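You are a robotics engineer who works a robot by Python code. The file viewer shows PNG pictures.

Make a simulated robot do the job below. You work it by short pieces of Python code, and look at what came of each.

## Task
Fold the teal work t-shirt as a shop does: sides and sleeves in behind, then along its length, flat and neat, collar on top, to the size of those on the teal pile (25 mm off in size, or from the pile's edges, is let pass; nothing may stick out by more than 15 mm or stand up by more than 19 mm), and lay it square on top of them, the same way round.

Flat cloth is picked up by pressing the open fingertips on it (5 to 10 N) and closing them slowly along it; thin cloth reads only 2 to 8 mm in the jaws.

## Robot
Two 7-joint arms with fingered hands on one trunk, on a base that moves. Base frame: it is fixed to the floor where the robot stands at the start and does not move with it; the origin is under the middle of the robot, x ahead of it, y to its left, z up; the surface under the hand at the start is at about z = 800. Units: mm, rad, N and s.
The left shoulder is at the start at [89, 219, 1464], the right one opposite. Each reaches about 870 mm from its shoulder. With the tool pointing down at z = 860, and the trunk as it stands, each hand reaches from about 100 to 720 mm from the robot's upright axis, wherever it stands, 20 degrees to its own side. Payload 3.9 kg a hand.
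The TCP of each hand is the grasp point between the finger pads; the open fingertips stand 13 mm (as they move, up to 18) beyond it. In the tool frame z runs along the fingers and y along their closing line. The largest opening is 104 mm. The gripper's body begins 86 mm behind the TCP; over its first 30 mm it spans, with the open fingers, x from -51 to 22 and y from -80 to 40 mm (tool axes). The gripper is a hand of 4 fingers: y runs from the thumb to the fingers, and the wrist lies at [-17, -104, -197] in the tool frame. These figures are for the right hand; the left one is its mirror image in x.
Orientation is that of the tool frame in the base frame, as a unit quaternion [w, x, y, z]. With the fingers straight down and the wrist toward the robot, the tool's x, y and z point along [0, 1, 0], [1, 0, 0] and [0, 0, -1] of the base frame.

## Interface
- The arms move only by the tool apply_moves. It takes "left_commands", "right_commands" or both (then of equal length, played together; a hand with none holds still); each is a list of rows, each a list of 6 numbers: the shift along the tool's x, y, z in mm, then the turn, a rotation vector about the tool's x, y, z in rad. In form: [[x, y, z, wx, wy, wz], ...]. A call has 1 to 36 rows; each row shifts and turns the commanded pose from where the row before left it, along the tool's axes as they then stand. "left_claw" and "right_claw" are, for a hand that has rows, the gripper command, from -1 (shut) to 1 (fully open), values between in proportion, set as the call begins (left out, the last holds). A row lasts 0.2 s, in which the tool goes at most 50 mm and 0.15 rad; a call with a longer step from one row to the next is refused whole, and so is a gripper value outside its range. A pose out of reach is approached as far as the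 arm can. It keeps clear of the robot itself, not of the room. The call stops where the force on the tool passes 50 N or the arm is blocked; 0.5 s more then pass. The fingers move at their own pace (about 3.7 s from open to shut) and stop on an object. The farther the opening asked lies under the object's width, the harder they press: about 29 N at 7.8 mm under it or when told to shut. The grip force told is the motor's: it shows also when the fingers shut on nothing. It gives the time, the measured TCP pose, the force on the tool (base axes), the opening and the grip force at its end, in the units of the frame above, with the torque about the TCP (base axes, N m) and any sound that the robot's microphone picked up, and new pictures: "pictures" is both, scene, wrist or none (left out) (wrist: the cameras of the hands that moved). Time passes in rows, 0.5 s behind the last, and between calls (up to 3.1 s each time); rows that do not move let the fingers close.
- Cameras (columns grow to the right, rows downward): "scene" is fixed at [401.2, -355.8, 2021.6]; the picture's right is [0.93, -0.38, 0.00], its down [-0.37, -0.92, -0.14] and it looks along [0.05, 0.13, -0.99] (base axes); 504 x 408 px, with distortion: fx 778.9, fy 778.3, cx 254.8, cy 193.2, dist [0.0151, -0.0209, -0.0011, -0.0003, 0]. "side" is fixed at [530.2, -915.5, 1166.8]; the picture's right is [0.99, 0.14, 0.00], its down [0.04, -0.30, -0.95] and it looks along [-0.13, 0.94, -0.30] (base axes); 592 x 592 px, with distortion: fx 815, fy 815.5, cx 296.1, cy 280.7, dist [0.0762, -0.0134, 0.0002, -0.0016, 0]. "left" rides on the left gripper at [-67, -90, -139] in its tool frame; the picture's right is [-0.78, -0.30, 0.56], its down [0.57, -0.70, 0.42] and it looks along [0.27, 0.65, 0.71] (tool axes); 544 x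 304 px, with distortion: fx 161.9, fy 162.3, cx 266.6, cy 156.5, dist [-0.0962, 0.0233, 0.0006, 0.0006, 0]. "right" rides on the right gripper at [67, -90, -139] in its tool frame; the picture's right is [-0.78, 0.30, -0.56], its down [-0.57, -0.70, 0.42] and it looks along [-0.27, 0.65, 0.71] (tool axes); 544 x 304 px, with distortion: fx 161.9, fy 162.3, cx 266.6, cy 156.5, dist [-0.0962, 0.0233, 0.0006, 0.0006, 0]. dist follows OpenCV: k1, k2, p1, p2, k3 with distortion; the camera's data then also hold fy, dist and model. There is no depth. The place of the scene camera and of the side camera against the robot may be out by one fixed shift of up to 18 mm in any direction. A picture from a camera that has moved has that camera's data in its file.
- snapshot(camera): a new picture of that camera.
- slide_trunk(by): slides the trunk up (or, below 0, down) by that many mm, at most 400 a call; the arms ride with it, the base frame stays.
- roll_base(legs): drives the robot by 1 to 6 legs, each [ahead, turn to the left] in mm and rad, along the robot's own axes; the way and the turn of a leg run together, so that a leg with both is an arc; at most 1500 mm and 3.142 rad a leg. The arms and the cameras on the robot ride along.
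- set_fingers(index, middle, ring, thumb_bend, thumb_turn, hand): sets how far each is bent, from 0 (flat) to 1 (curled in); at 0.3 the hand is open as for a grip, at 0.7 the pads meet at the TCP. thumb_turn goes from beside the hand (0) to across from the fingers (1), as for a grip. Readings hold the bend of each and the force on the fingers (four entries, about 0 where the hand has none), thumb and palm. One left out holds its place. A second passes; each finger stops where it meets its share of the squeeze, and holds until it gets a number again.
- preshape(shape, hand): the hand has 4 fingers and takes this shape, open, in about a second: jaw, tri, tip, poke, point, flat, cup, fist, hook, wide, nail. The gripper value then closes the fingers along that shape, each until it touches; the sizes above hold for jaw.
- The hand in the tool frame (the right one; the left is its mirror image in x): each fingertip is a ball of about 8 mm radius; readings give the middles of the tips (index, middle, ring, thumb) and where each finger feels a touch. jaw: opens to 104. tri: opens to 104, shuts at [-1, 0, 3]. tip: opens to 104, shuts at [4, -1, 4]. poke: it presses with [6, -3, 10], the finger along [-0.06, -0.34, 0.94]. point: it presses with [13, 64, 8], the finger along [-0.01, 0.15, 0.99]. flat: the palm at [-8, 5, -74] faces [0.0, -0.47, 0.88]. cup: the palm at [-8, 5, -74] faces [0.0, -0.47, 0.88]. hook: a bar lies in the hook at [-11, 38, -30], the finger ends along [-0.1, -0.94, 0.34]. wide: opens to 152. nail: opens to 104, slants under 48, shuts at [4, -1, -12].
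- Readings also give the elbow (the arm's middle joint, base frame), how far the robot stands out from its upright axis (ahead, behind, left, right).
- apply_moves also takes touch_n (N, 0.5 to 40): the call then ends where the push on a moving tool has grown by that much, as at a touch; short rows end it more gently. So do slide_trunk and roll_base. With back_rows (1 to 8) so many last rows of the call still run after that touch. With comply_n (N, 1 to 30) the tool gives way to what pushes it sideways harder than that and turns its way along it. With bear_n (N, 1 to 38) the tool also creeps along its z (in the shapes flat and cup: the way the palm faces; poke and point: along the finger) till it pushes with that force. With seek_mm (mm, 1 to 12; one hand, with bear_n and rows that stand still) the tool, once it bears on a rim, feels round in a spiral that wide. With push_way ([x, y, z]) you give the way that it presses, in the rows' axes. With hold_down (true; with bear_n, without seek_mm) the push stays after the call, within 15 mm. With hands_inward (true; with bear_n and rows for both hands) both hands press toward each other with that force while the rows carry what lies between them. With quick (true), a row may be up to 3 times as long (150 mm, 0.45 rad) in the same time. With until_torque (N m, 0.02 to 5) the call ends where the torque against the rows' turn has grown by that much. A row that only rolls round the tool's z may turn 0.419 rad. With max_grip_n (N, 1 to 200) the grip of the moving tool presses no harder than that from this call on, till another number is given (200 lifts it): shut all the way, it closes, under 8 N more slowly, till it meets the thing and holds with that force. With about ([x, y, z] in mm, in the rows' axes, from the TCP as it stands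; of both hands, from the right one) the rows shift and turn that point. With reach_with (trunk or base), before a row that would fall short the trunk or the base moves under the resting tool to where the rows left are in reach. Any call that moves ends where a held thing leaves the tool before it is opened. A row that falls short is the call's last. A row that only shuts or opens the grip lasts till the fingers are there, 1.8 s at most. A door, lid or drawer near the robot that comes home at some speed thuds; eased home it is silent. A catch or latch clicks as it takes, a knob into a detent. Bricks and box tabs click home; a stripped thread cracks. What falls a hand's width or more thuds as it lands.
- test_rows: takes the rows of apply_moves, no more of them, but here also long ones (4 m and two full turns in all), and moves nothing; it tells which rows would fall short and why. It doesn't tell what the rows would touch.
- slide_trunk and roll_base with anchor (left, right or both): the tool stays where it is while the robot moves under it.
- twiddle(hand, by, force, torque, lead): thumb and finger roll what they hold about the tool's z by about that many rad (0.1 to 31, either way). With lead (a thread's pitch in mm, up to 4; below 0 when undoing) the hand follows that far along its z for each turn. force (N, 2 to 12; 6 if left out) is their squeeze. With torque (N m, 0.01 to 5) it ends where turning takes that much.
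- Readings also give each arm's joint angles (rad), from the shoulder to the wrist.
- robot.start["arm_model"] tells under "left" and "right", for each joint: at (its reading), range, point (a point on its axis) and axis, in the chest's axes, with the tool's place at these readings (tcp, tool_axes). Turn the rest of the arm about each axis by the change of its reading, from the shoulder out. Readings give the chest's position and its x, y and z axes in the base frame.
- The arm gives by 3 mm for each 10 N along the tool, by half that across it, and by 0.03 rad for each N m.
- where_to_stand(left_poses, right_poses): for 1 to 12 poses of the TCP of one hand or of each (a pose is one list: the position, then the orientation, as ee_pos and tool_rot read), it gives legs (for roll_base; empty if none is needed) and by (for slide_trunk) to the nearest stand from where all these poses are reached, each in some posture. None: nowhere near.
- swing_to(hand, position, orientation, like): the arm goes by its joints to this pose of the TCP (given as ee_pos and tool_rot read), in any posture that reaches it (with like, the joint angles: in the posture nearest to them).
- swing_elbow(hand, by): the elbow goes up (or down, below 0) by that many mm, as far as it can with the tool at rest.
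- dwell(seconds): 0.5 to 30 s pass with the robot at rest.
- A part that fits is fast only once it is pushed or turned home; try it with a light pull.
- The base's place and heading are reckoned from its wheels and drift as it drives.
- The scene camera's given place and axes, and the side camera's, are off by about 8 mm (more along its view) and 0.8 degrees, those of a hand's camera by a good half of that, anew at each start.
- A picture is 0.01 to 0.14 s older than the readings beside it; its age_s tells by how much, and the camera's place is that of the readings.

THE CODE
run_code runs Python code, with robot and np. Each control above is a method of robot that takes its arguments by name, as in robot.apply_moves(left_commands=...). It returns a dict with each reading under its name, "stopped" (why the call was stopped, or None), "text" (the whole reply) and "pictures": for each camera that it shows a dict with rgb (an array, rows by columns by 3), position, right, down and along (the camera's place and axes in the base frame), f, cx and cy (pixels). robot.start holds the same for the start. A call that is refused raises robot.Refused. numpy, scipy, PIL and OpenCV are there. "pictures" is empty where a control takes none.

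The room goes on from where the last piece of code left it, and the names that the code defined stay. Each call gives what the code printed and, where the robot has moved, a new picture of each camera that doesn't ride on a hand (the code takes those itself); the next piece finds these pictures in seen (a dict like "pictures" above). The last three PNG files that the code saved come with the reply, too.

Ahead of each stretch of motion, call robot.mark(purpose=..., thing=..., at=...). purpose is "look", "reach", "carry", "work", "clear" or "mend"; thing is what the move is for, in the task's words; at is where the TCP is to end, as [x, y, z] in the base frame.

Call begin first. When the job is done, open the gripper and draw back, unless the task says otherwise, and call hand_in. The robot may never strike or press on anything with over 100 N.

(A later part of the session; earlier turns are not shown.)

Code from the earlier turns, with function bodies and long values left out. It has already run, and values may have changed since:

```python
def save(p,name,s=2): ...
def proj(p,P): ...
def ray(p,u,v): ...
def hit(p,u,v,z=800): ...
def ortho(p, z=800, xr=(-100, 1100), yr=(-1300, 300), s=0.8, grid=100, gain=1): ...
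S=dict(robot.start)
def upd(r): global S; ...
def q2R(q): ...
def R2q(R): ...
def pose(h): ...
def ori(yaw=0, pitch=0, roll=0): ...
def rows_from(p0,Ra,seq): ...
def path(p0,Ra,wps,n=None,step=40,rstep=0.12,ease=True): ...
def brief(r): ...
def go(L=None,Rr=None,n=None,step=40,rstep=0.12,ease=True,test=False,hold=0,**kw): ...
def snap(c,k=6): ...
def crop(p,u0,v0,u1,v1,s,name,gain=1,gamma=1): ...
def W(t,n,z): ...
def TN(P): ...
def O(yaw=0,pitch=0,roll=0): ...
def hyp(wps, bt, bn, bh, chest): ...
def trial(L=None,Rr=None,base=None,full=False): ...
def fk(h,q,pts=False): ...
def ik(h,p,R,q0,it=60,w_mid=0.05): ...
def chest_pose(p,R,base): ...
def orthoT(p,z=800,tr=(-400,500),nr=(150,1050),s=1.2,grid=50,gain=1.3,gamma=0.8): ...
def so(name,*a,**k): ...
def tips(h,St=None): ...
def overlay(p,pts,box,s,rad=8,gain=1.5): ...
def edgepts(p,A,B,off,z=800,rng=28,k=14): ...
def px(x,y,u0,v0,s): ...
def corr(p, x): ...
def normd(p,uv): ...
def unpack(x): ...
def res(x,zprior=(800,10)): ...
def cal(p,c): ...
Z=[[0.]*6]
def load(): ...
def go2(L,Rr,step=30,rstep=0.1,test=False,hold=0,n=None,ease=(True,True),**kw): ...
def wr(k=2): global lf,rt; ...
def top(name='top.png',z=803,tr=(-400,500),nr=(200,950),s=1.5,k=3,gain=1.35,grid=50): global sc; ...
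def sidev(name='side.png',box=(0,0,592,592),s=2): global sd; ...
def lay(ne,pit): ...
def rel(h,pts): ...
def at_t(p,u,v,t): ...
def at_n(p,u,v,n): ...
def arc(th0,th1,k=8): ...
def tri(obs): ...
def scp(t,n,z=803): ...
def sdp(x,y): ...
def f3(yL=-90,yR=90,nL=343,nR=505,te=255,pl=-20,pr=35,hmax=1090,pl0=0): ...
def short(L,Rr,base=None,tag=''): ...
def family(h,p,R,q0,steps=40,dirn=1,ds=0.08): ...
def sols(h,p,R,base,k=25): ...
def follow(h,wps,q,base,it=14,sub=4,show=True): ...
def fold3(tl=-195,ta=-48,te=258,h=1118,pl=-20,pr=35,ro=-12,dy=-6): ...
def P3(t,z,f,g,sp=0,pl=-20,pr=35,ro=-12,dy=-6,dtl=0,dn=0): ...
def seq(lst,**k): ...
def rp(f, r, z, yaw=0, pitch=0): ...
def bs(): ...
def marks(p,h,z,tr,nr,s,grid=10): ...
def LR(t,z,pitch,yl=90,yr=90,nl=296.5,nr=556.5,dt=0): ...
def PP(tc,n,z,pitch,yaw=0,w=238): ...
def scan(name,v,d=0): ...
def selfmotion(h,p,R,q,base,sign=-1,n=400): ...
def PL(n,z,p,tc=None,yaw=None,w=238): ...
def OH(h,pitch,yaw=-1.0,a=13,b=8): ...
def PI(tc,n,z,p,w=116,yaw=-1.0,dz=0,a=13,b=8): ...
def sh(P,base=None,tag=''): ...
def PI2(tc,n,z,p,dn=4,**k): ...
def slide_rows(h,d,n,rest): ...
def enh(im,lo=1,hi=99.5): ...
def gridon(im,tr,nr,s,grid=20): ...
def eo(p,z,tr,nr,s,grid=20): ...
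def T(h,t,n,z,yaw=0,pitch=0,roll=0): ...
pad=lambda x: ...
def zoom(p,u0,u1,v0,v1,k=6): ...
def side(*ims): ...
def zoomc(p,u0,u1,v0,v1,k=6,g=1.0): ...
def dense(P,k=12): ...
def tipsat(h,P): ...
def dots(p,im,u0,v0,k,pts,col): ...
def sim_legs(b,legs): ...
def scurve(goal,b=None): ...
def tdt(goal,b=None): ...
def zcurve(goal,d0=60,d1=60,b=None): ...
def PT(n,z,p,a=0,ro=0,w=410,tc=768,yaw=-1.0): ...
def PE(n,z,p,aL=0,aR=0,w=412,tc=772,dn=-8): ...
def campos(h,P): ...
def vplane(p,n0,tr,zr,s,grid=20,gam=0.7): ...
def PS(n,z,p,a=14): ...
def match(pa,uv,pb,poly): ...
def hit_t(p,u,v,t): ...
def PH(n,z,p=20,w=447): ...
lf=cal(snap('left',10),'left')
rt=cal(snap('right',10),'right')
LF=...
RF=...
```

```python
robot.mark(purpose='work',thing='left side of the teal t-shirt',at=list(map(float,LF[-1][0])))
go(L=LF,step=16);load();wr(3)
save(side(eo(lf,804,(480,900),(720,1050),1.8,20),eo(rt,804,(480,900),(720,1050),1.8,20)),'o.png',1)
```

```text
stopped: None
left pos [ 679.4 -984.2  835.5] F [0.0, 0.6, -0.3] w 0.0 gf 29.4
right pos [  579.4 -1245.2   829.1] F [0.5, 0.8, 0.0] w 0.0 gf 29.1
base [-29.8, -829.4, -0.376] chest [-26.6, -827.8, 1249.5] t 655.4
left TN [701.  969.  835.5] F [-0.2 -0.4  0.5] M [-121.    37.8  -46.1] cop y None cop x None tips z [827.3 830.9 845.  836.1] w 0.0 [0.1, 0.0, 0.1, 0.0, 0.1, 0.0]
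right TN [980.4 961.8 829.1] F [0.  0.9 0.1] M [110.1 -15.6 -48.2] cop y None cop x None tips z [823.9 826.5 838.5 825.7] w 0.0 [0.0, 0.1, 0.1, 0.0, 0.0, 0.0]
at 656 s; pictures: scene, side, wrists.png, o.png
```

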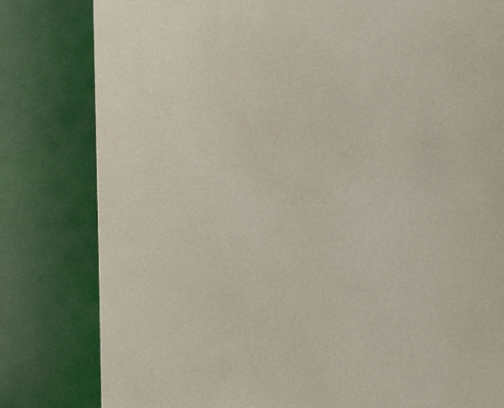

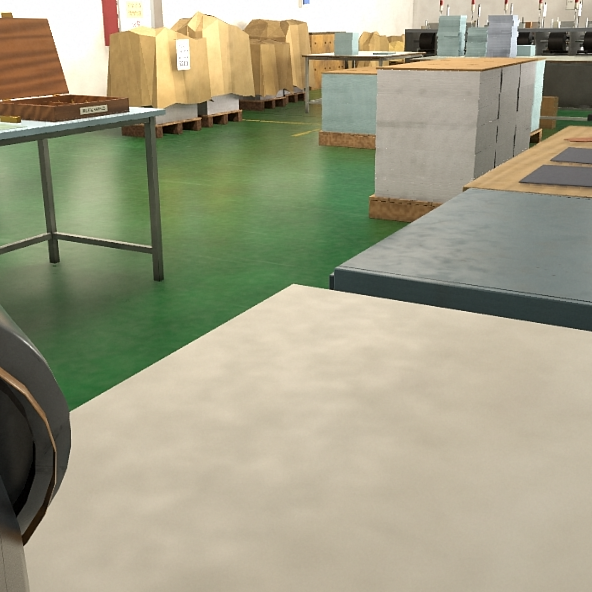

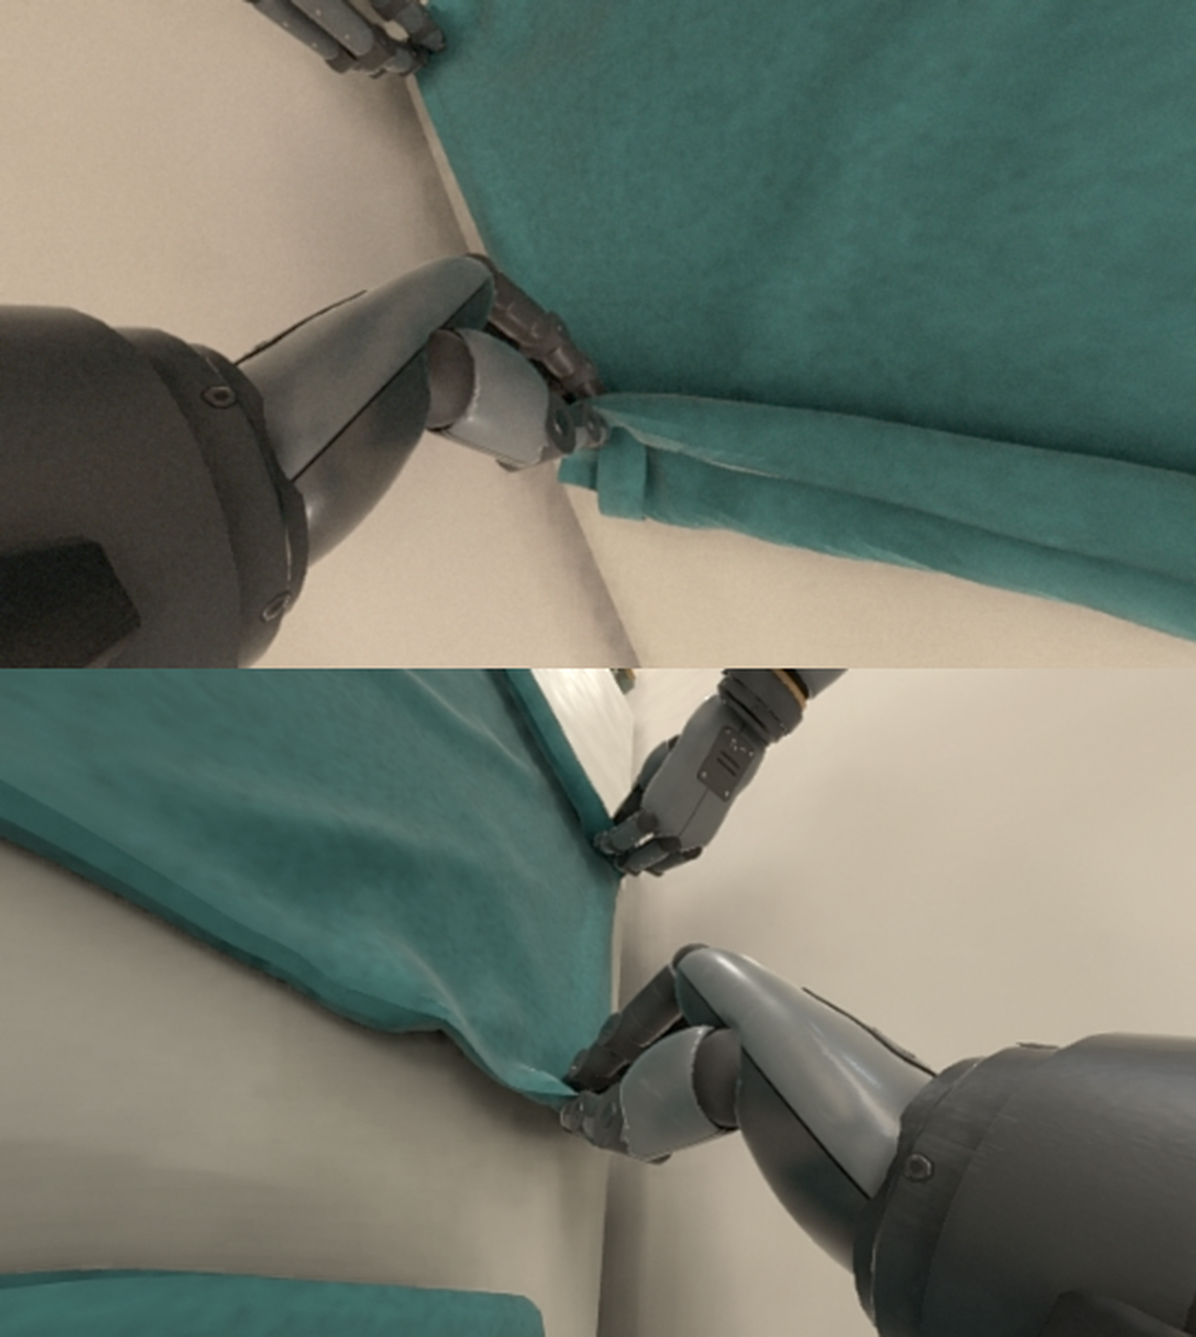

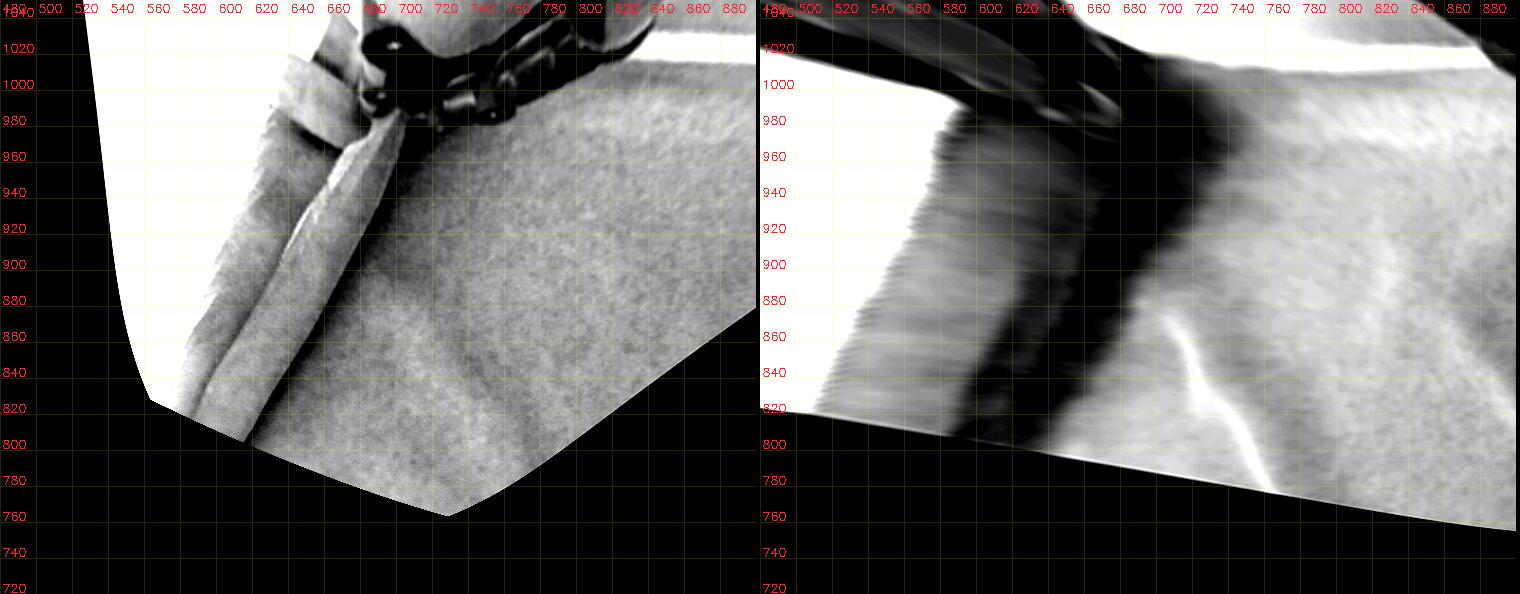

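```python
L=[T('left',704,966,830,-82,-8,18),T('left',728,962,827,-82,8,16),T('left',762,958,829,-82,10,16),T('left',740,930,900,-70,5,10),T('left',600,900,935,-50,0,0)]
r=go(L=L,step=16,test=True)
if 'every row' in r['text']:
    robot.mark(purpose='clear',thing='left side of the teal t-shirt',at=list(map(float,L[-1][0])))
    upd(robot.apply_moves(left_commands=Z*3,left_claw=-0.5));print(S['left_width'])
    go(L=L[:3],step=12);load()
    go(L=L[3:],step=35);wr(3)
    save(side(eo(lf,804,(480,900),(620,1050),1.8,20),eo(rt,804,(480,900),(620,1050),1.8,20)),'o.png',1)
```

```text
24 every row is in reach
left fingertips at the last pose, as now bent (base frame): [[644.0, -877.0, 932.0], [661.0, -870.0, 928.0], [675.0, -857.0, 934.0], [645.0, -860.0, 932.0]]
26.2
stopped: None
left pos [  648.6 -1038.5   829.1] F [0.7, 0.4, 0.0] w 26.0 gf 0.1
right pos [  579.5 -1245.3   829.1] F [0.5, 0.8, 0.1] w 0.0 gf 28.8
base [-29.8, -829.4, -0.376] chest [-26.7, -828.0, 1249.5] t 660.4
left TN [762.4 958.1 829.1] F [ 0.6 -0.6  0.1] M [-79.5 -66.4  39.6] cop y None cop x None tips z [825.8 831.3 841.1 821.9] w 26.0 [0.0, 0.1, 0.0, 0.0, 0.0, 0.0]
right TN [980.4 962.  829.1] F [ 0.   0.9 -0. ] M [110.1 -15.6 -48.2] cop y None cop x None tips z [823.9 826.5 838.5 825.7] w 0.0 [0.0, 0.0, 0.1, 0.0, 0.1, 0.0]
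stopped: None
left pos [ 647.8 -865.4  933.8] F [0.5, 0.1, 0.0] w 26.0 gf 0.1
right pos [  579.5 -1245.3   829. ] F [0.3, 0.8, -0.2] w 0.0 gf 28.5
base [-29.8, -829.4, -0.376] chest [-26.5, -828.1, 1248.8] t 663.1
at 663 s; pictures: scene, side, wrists.png, o.png
```

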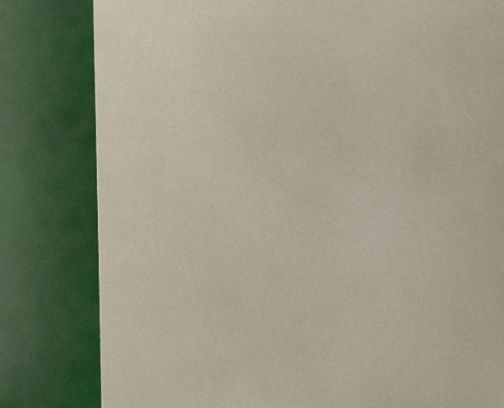

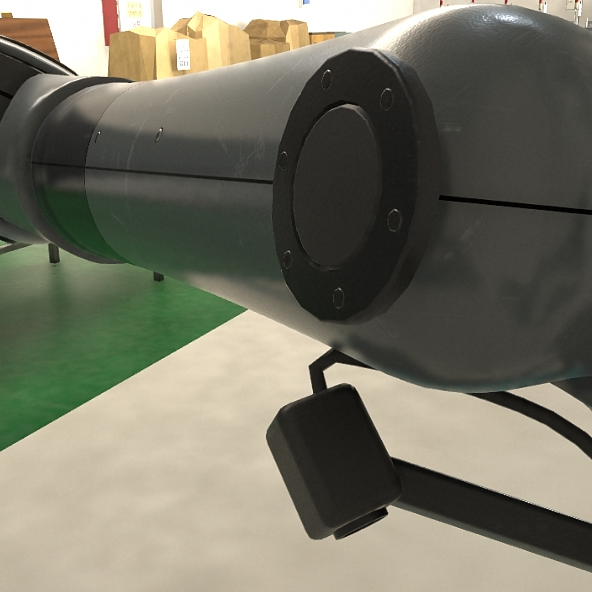

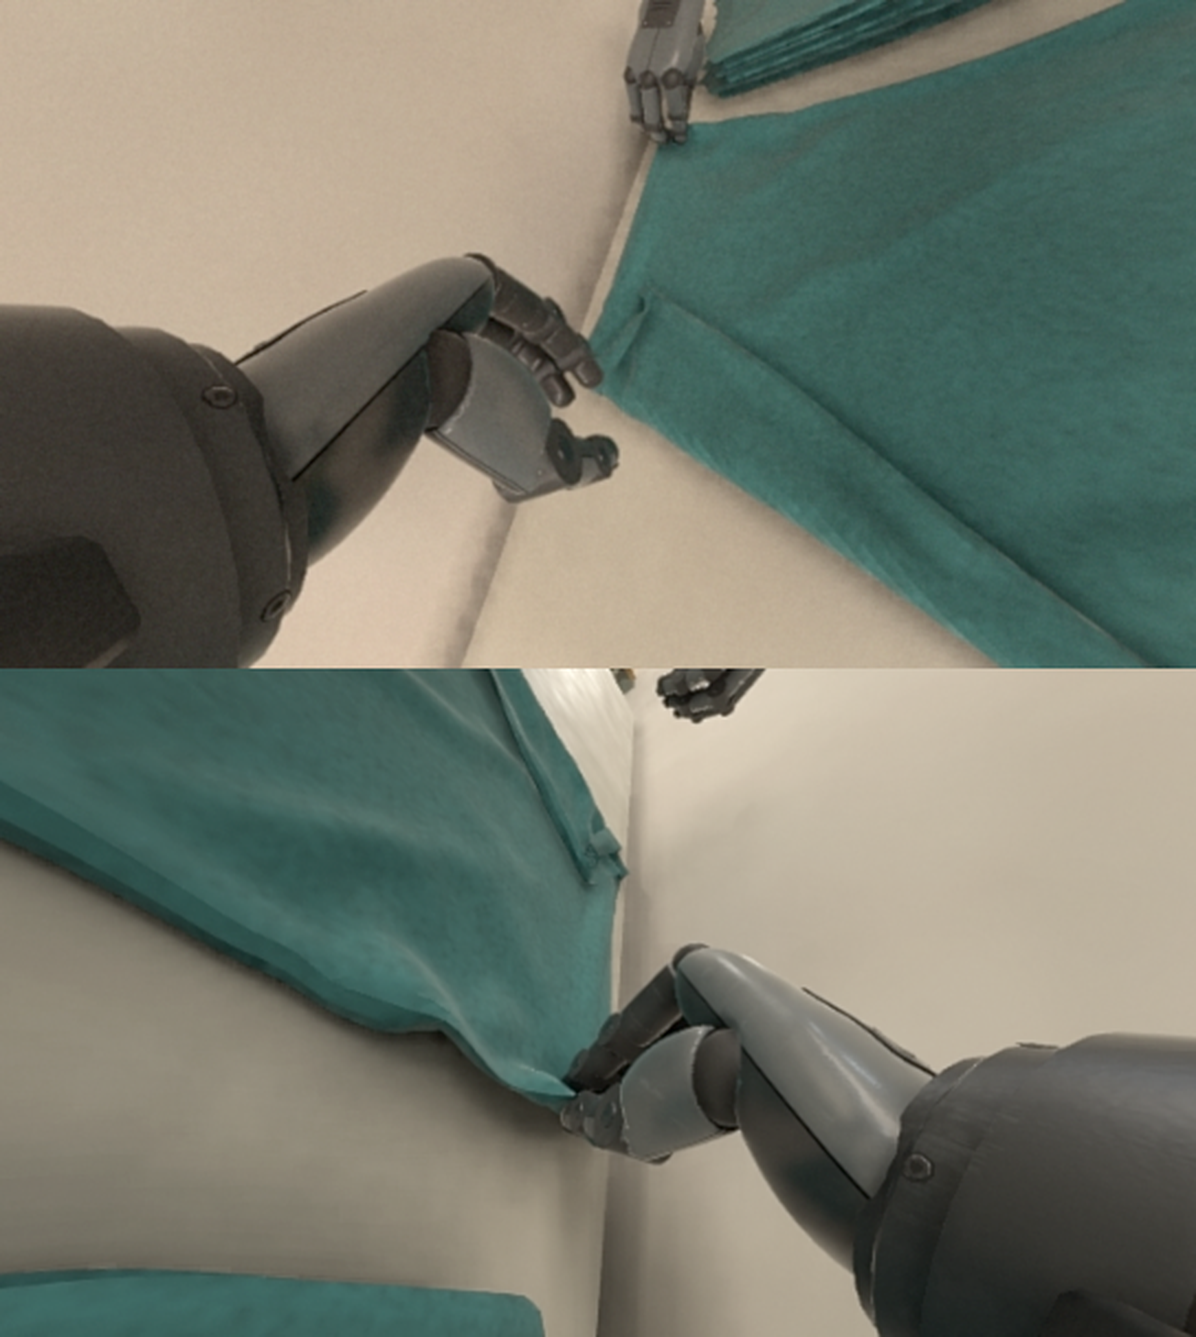

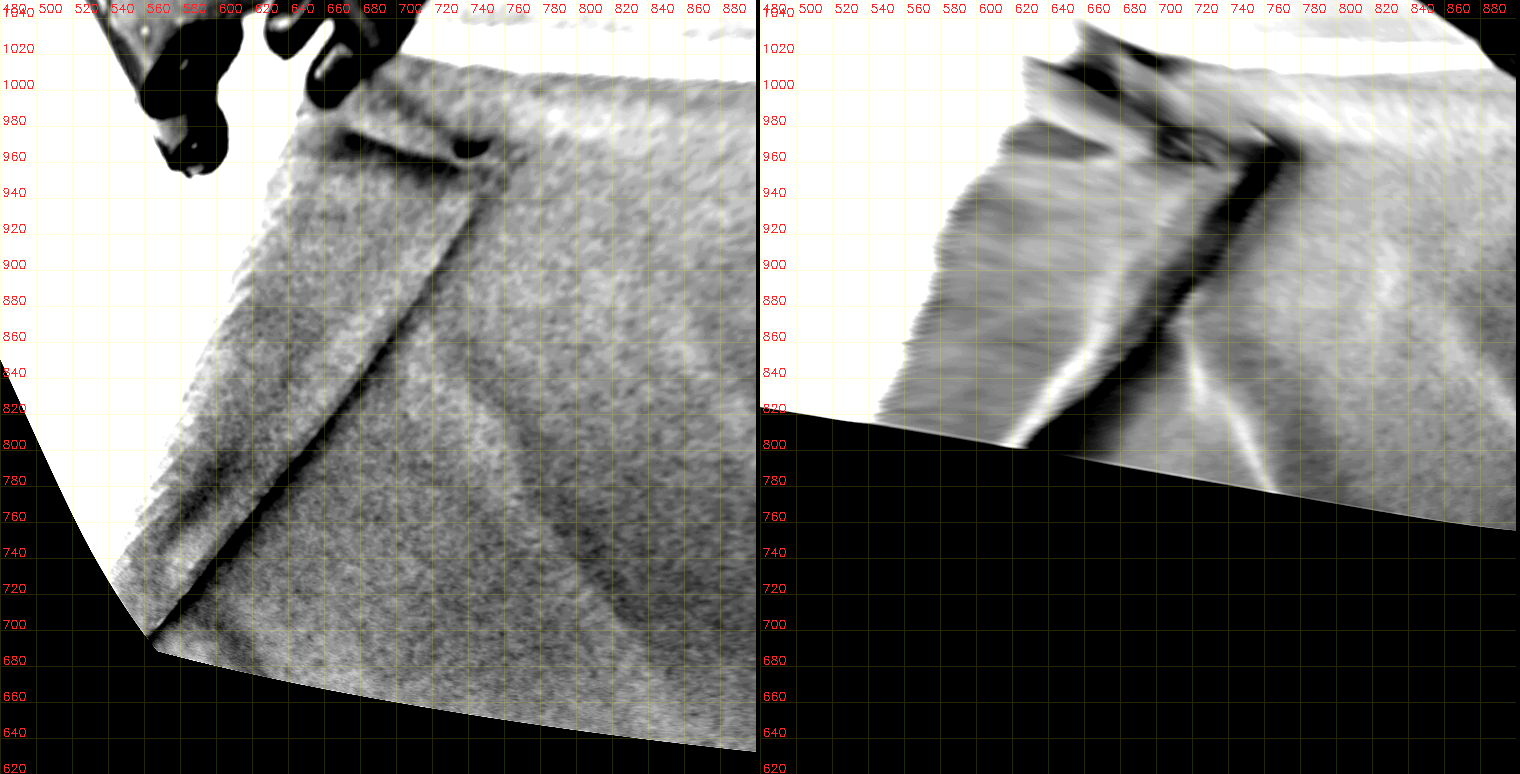

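```python
RF=[T('right',950,959,862,78,2,-20),T('right',900,958,886,80,-10,-20),T('right',858,958,864,82,-22,-20),T('right',833,958,835,82,-28,-20)]
r=go(Rr=RF,step=16,test=True)
if 'every row' in r['text']:
    robot.mark(purpose='work',thing='right side of the teal t-shirt',at=list(map(float,RF[-1][0])))
    go(Rr=RF,step=16);load();wr(3)
    save(side(eo(lf,804,(620,1040),(620,1050),1.8,20),eo(rt,804,(620,1040),(620,1050),1.8,20)),'o.png',1)
```

```text
14 every row is in reach
right fingertips at the last pose, as now bent (base frame): [[621.0, -1102.0, 828.0], [637.0, -1110.0, 832.0], [649.0, -1118.0, 845.0], [622.0, -1114.0, 837.0]]
stopped: None
left pos [ 647.9 -865.5  933.8] F [0.5, 0.2, 0.0] w 26.0 gf 0.0
right pos [  624.7 -1105.4   835. ] F [-1.0, 0.7, -1.0] w 0.0 gf 29.0
base [-29.8, -829.4, -0.376] chest [-26.6, -827.8, 1249.4] t 666.7
left TN [599.6 899.6 933.8] F [ 0.5 -0.   0. ] M [-29.9 -64.3  49.7] cop y None cop x None tips z [929.1 929.5 934.  930. ] w 26.0 [0.0, 0.0, 0.0, 0.0, 0.0, 0.0]
right TN [833.5 957.9 835. ] F [1.5 0.4 0.4] M [  49.6 -240.9   73.5] cop y None cop x None tips z [828.2 831.7 845.2 836.4] w 0.0 [0.1, 0.0, 0.1, 0.1, 0.1, 0.1]
at 667 s; pictures: scene, side, wrists.png, o.png
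```

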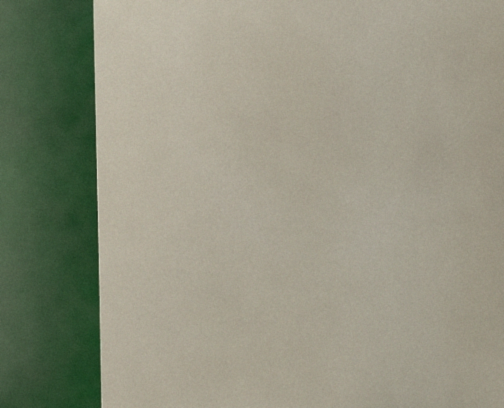

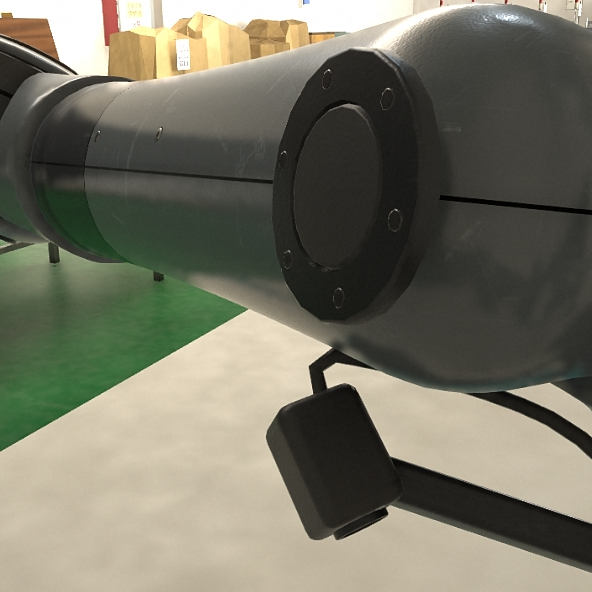

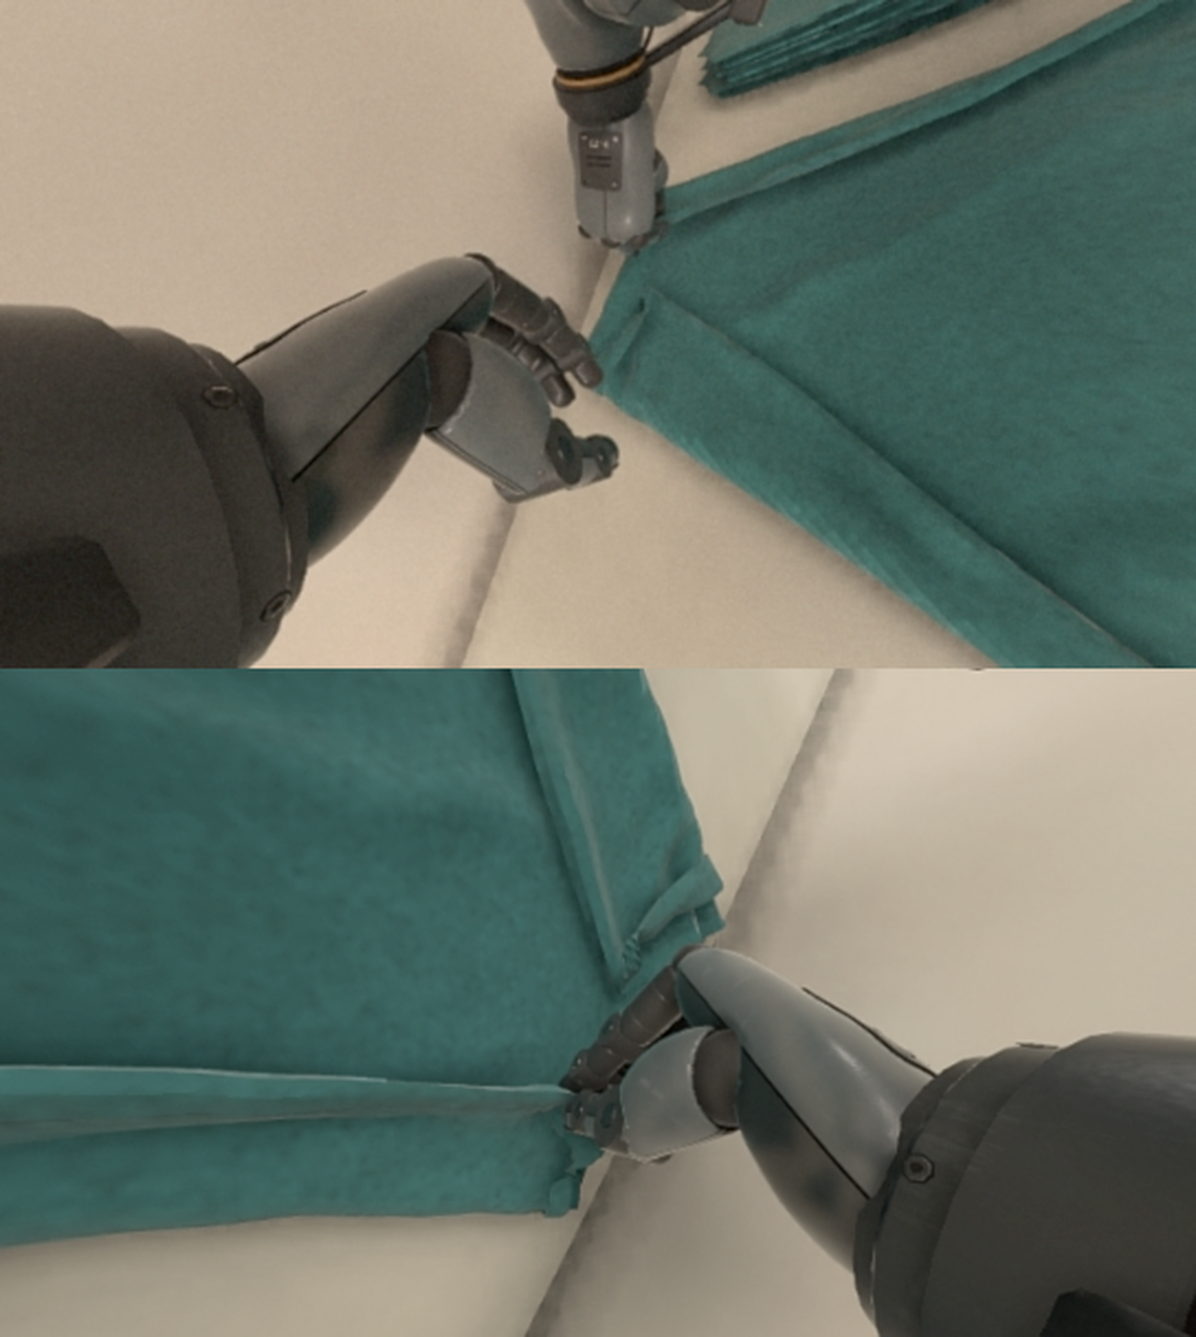

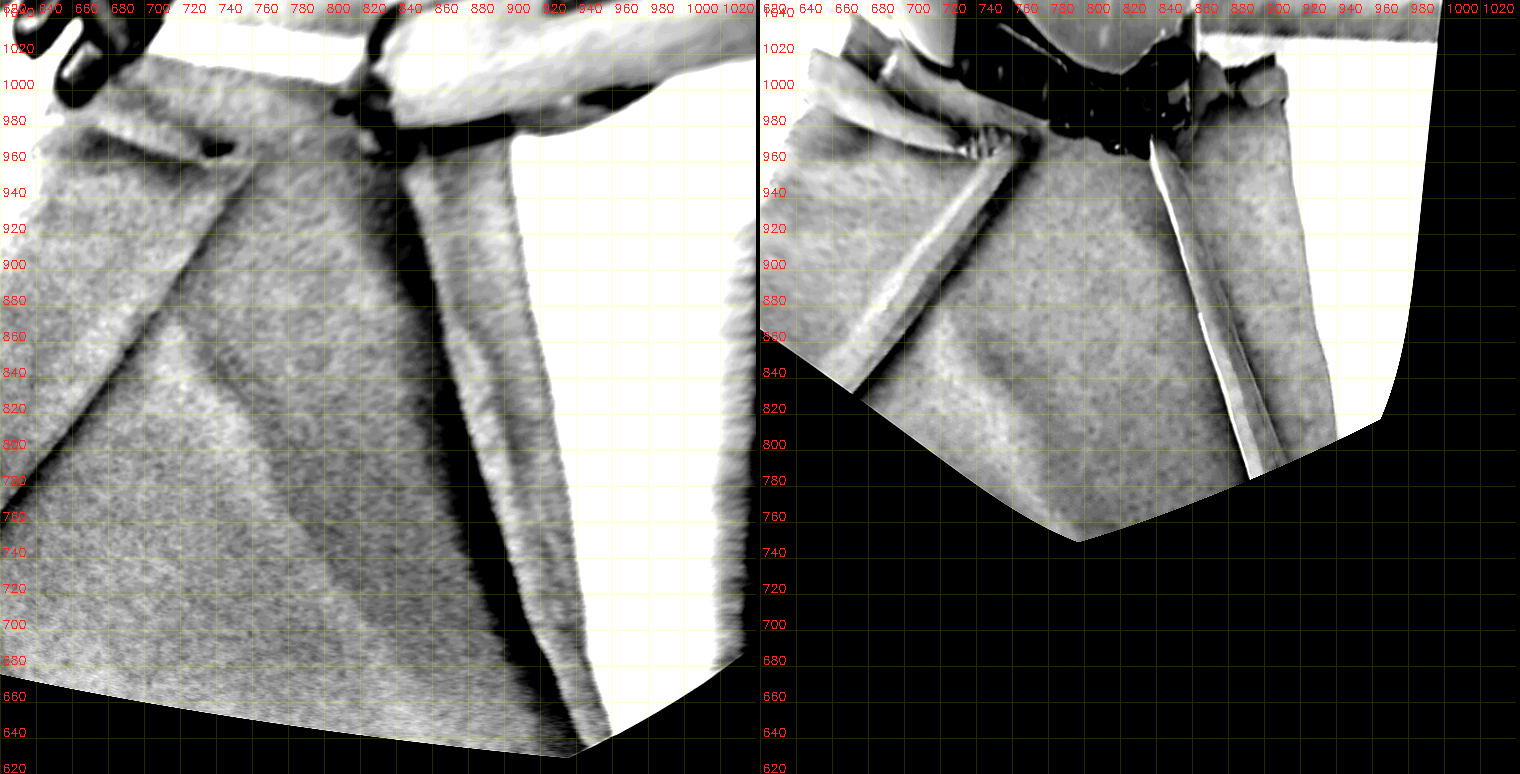

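```python
Rr=[T('right',828,957,829,82,-8,-18),T('right',805,955,826,82,8,-16),T('right',778,953,828,82,10,-16),T('right',815,920,900,70,5,-10),T('right',930,860,970,20,-10,0)]
r=go(Rr=Rr,step=16,test=True)
if 'every row' in r['text']:
    robot.mark(purpose='clear',thing='right side of the teal t-shirt',at=list(map(float,Rr[-1][0])))
    upd(robot.apply_moves(right_commands=Z*3,right_claw=-0.5));print(S['right_width'])
    go(Rr=Rr[:3],step=12);load()
    L=[T('left',590,885,950,-35,-4),T('left',600,860,970,-15,-10)]
    r=go2(L,Rr[3:],step=35,rstep=0.14,test=True)
    if 'every row' in r['text']:
        go2(L,Rr[3:],step=35,rstep=0.14);wr(3)
        save(side(eo(lf,804,(480,1020),(560,1050),1.45,20),eo(rt,804,(480,1020),(560,1050),1.45,20)),'o.png',1)
```

```text
24 every row is in reach
right fingertips at the last pose, as now bent (base frame): [[502.0, -1156.0, 965.0], [504.0, -1174.0, 963.0], [500.0, -1193.0, 970.0], [492.0, -1166.0, 968.0]]
27.5
stopped: None
left pos [ 648.  -865.5  933.7] F [0.5, 0.2, 0.2] w 26.0 gf 0.0
right pos [  639.6 -1050.9   827.4] F [0.6, 0.6, 0.0] w 27.5 gf 0.0
base [-29.8, -829.4, -0.376] chest [-26.4, -827.8, 1249.4] t 670.8
left TN [599.5 899.7 933.7] F [ 0.5 -0.  -0.2] M [-33.3 -54.9  39.7] cop y None cop x None tips z [929.  929.4 933.9 929.9] w 26.0 [0.1, 0.1, 0.1, 0.0, 0.1, 0.0]
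right TN [777.1 953.7 827.4] F [-0.2  0.8  0.2] M [ 87.6  13.  -33.9] cop y None cop x None tips z [824.9 829.9 839.6 820.1] w 27.5 [0.0, 0.0, 0.1, 0.0, 0.0, 0.1]
12 every row is in reach
rows 12 stopped None t 673.7
left TN [600.  860.1 969.8] F [0.4 0.3 0. ] M [ 16.2 -78.5  34.3] cop y None cop x None tips z [961.3 961.7 966.  970.1] w 26.0 [0.0, 0.0, 0.0, 0.1, 0.0, 0.1]
right TN [931.4 859.2 970.6] F [ 0.9 -0.2  0.2] M [ -28.4 -121.6   61.8] cop y None cop x None tips z [963.3 962.8 966.7 970.9] w 27.5 [0.0, 0.0, 0.0, 0.0, 0.0, 0.1]
at 674 s; pictures: scene, side, wrists.png, o.png
```

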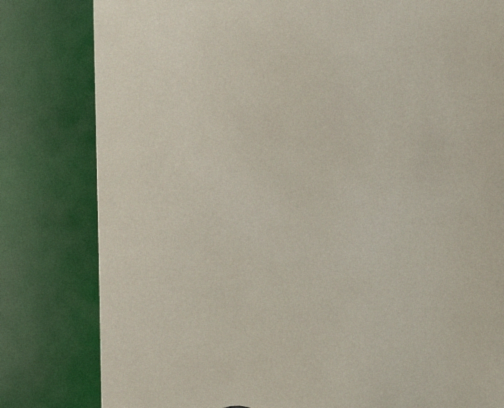

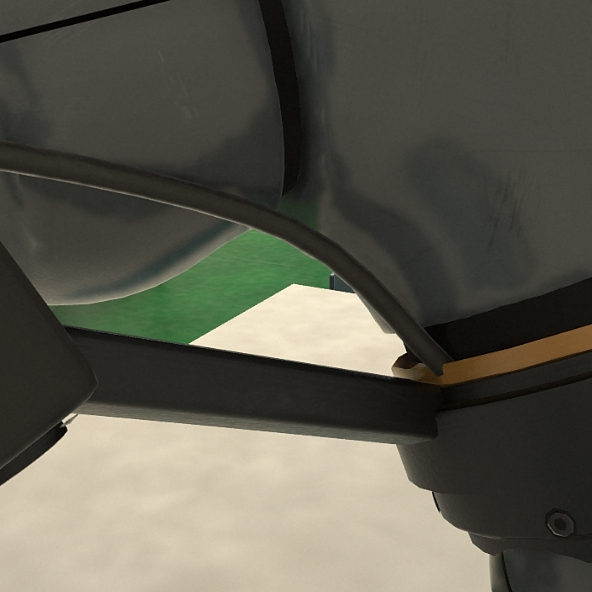

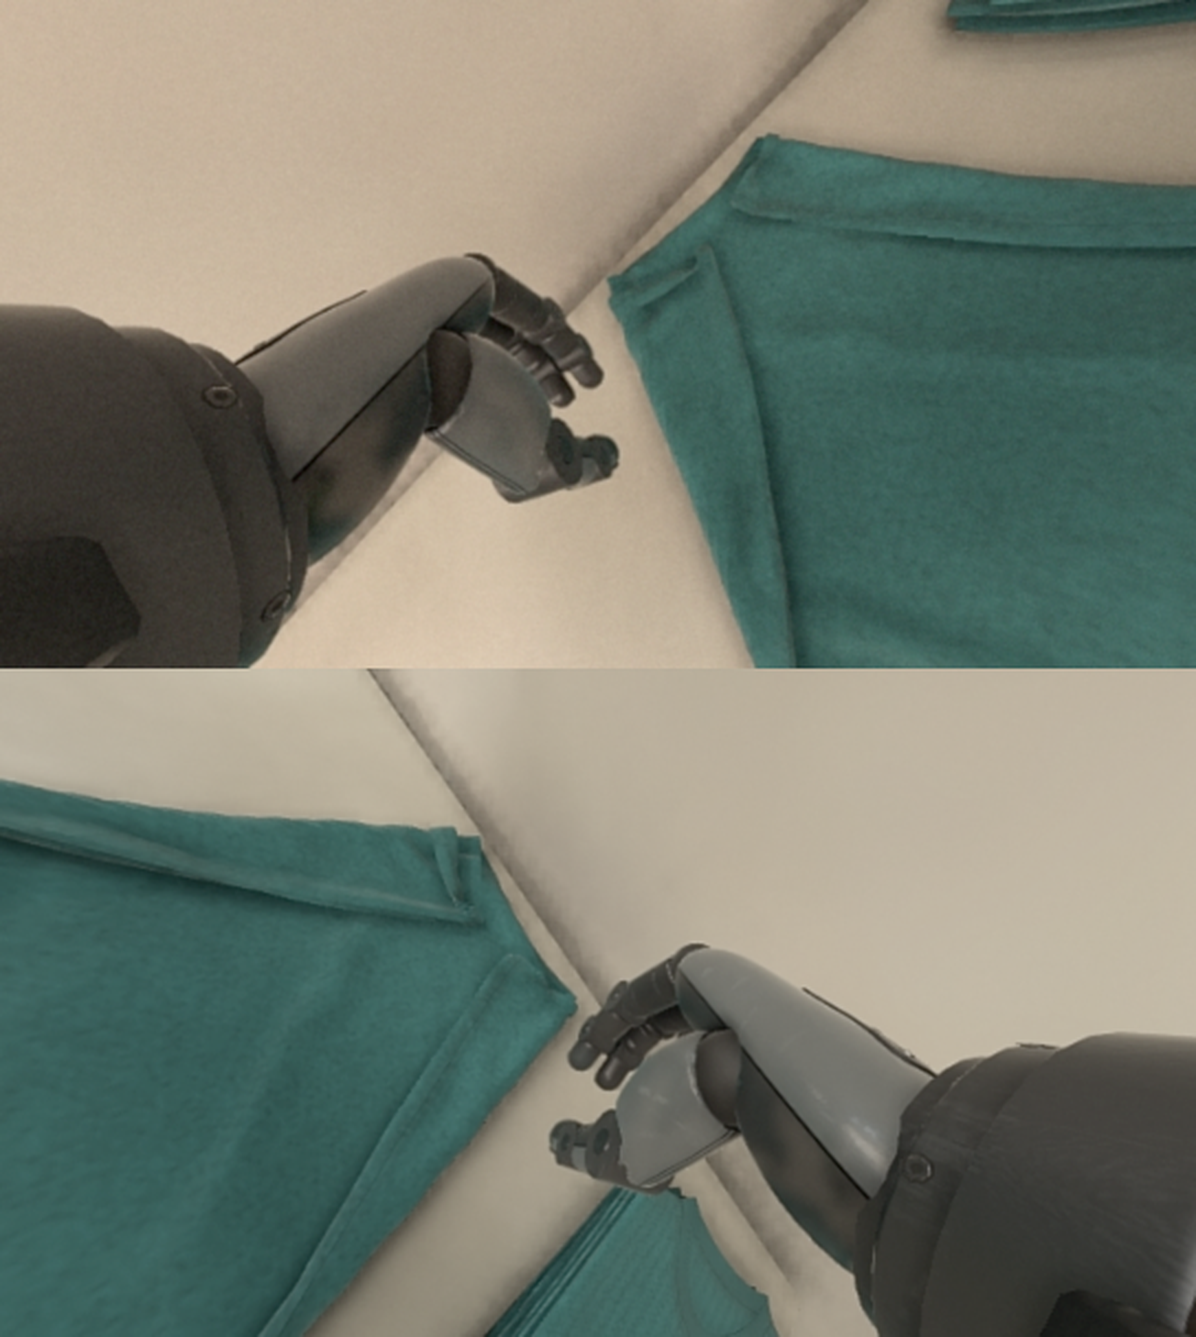

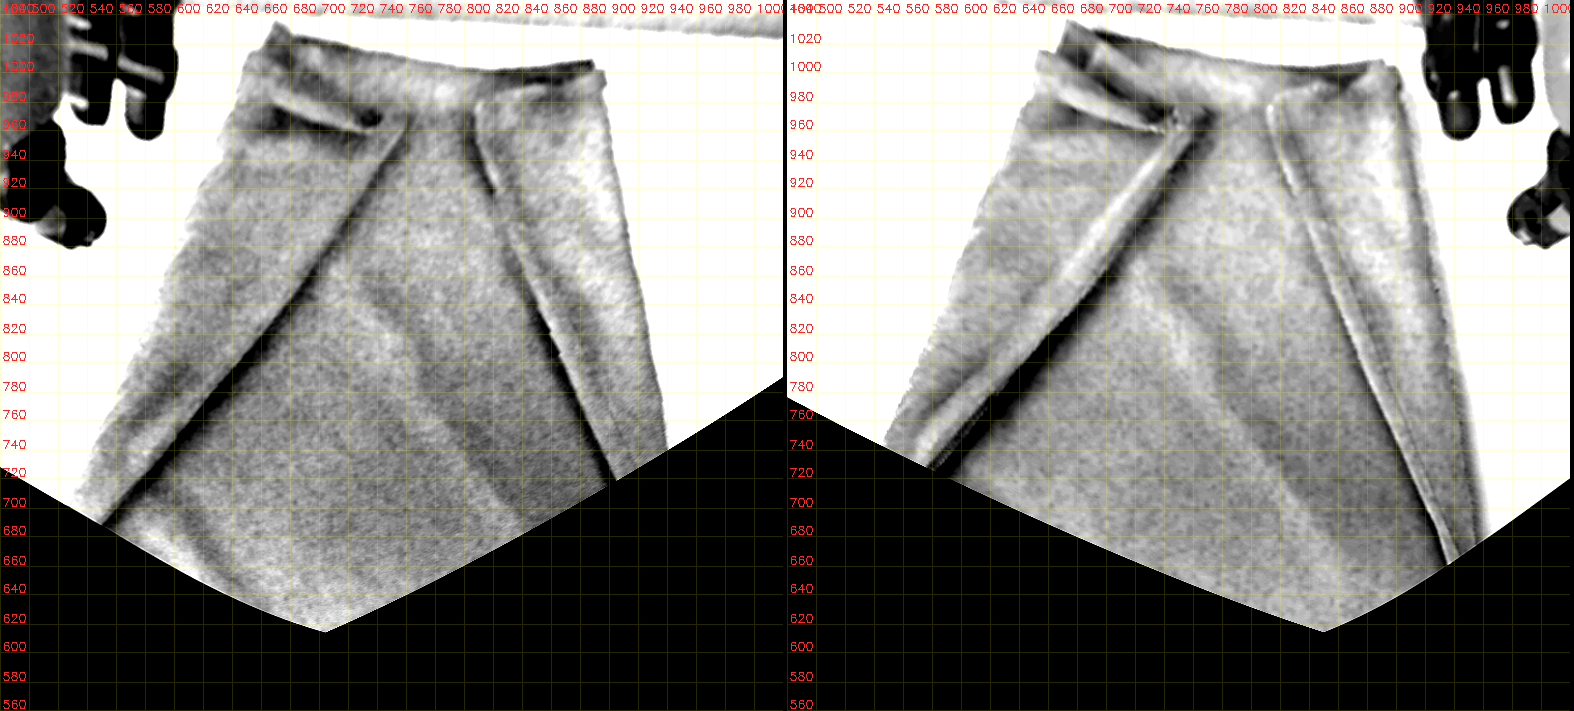

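```python
robot.mark(purpose='mend',thing='collar end of the teal t-shirt',at=list(map(float,W(915,490,970))))
r=upd(robot.roll_base(legs=[[-370,0]]));print(r['stopped']);bs();load();wr(4)
save(side(eo(lf,804,(350,1100),(260,860),1.05,50),eo(rt,804,(350,1100),(260,860),1.05,50)),'o.png',1)
```

```text
None
base t,n [ 777.2 -115. ] heading -2.2 chest 1249.1
left TN [591.1 496.9 968.8] F [0.3 0.3 0.1] M [ -3.4 -55.5  20.2] cop y None cop x None tips z [960.3 960.7 965.  969.2] w 26.0 [0.1, 0.0, 0.0, 0.0, 0.1, 0.0]
right TN [922.6 495.3 968.8] F [0.7 0.5 0.1] M [ 80.9 -96.1  27. ] cop y None cop x None tips z [961.5 961.  964.9 969.1] w 27.5 [0.0, 0.1, 0.0, 0.1, 0.1, 0.1]
at 676 s; pictures: scene, side, wrists.png, o.png
```

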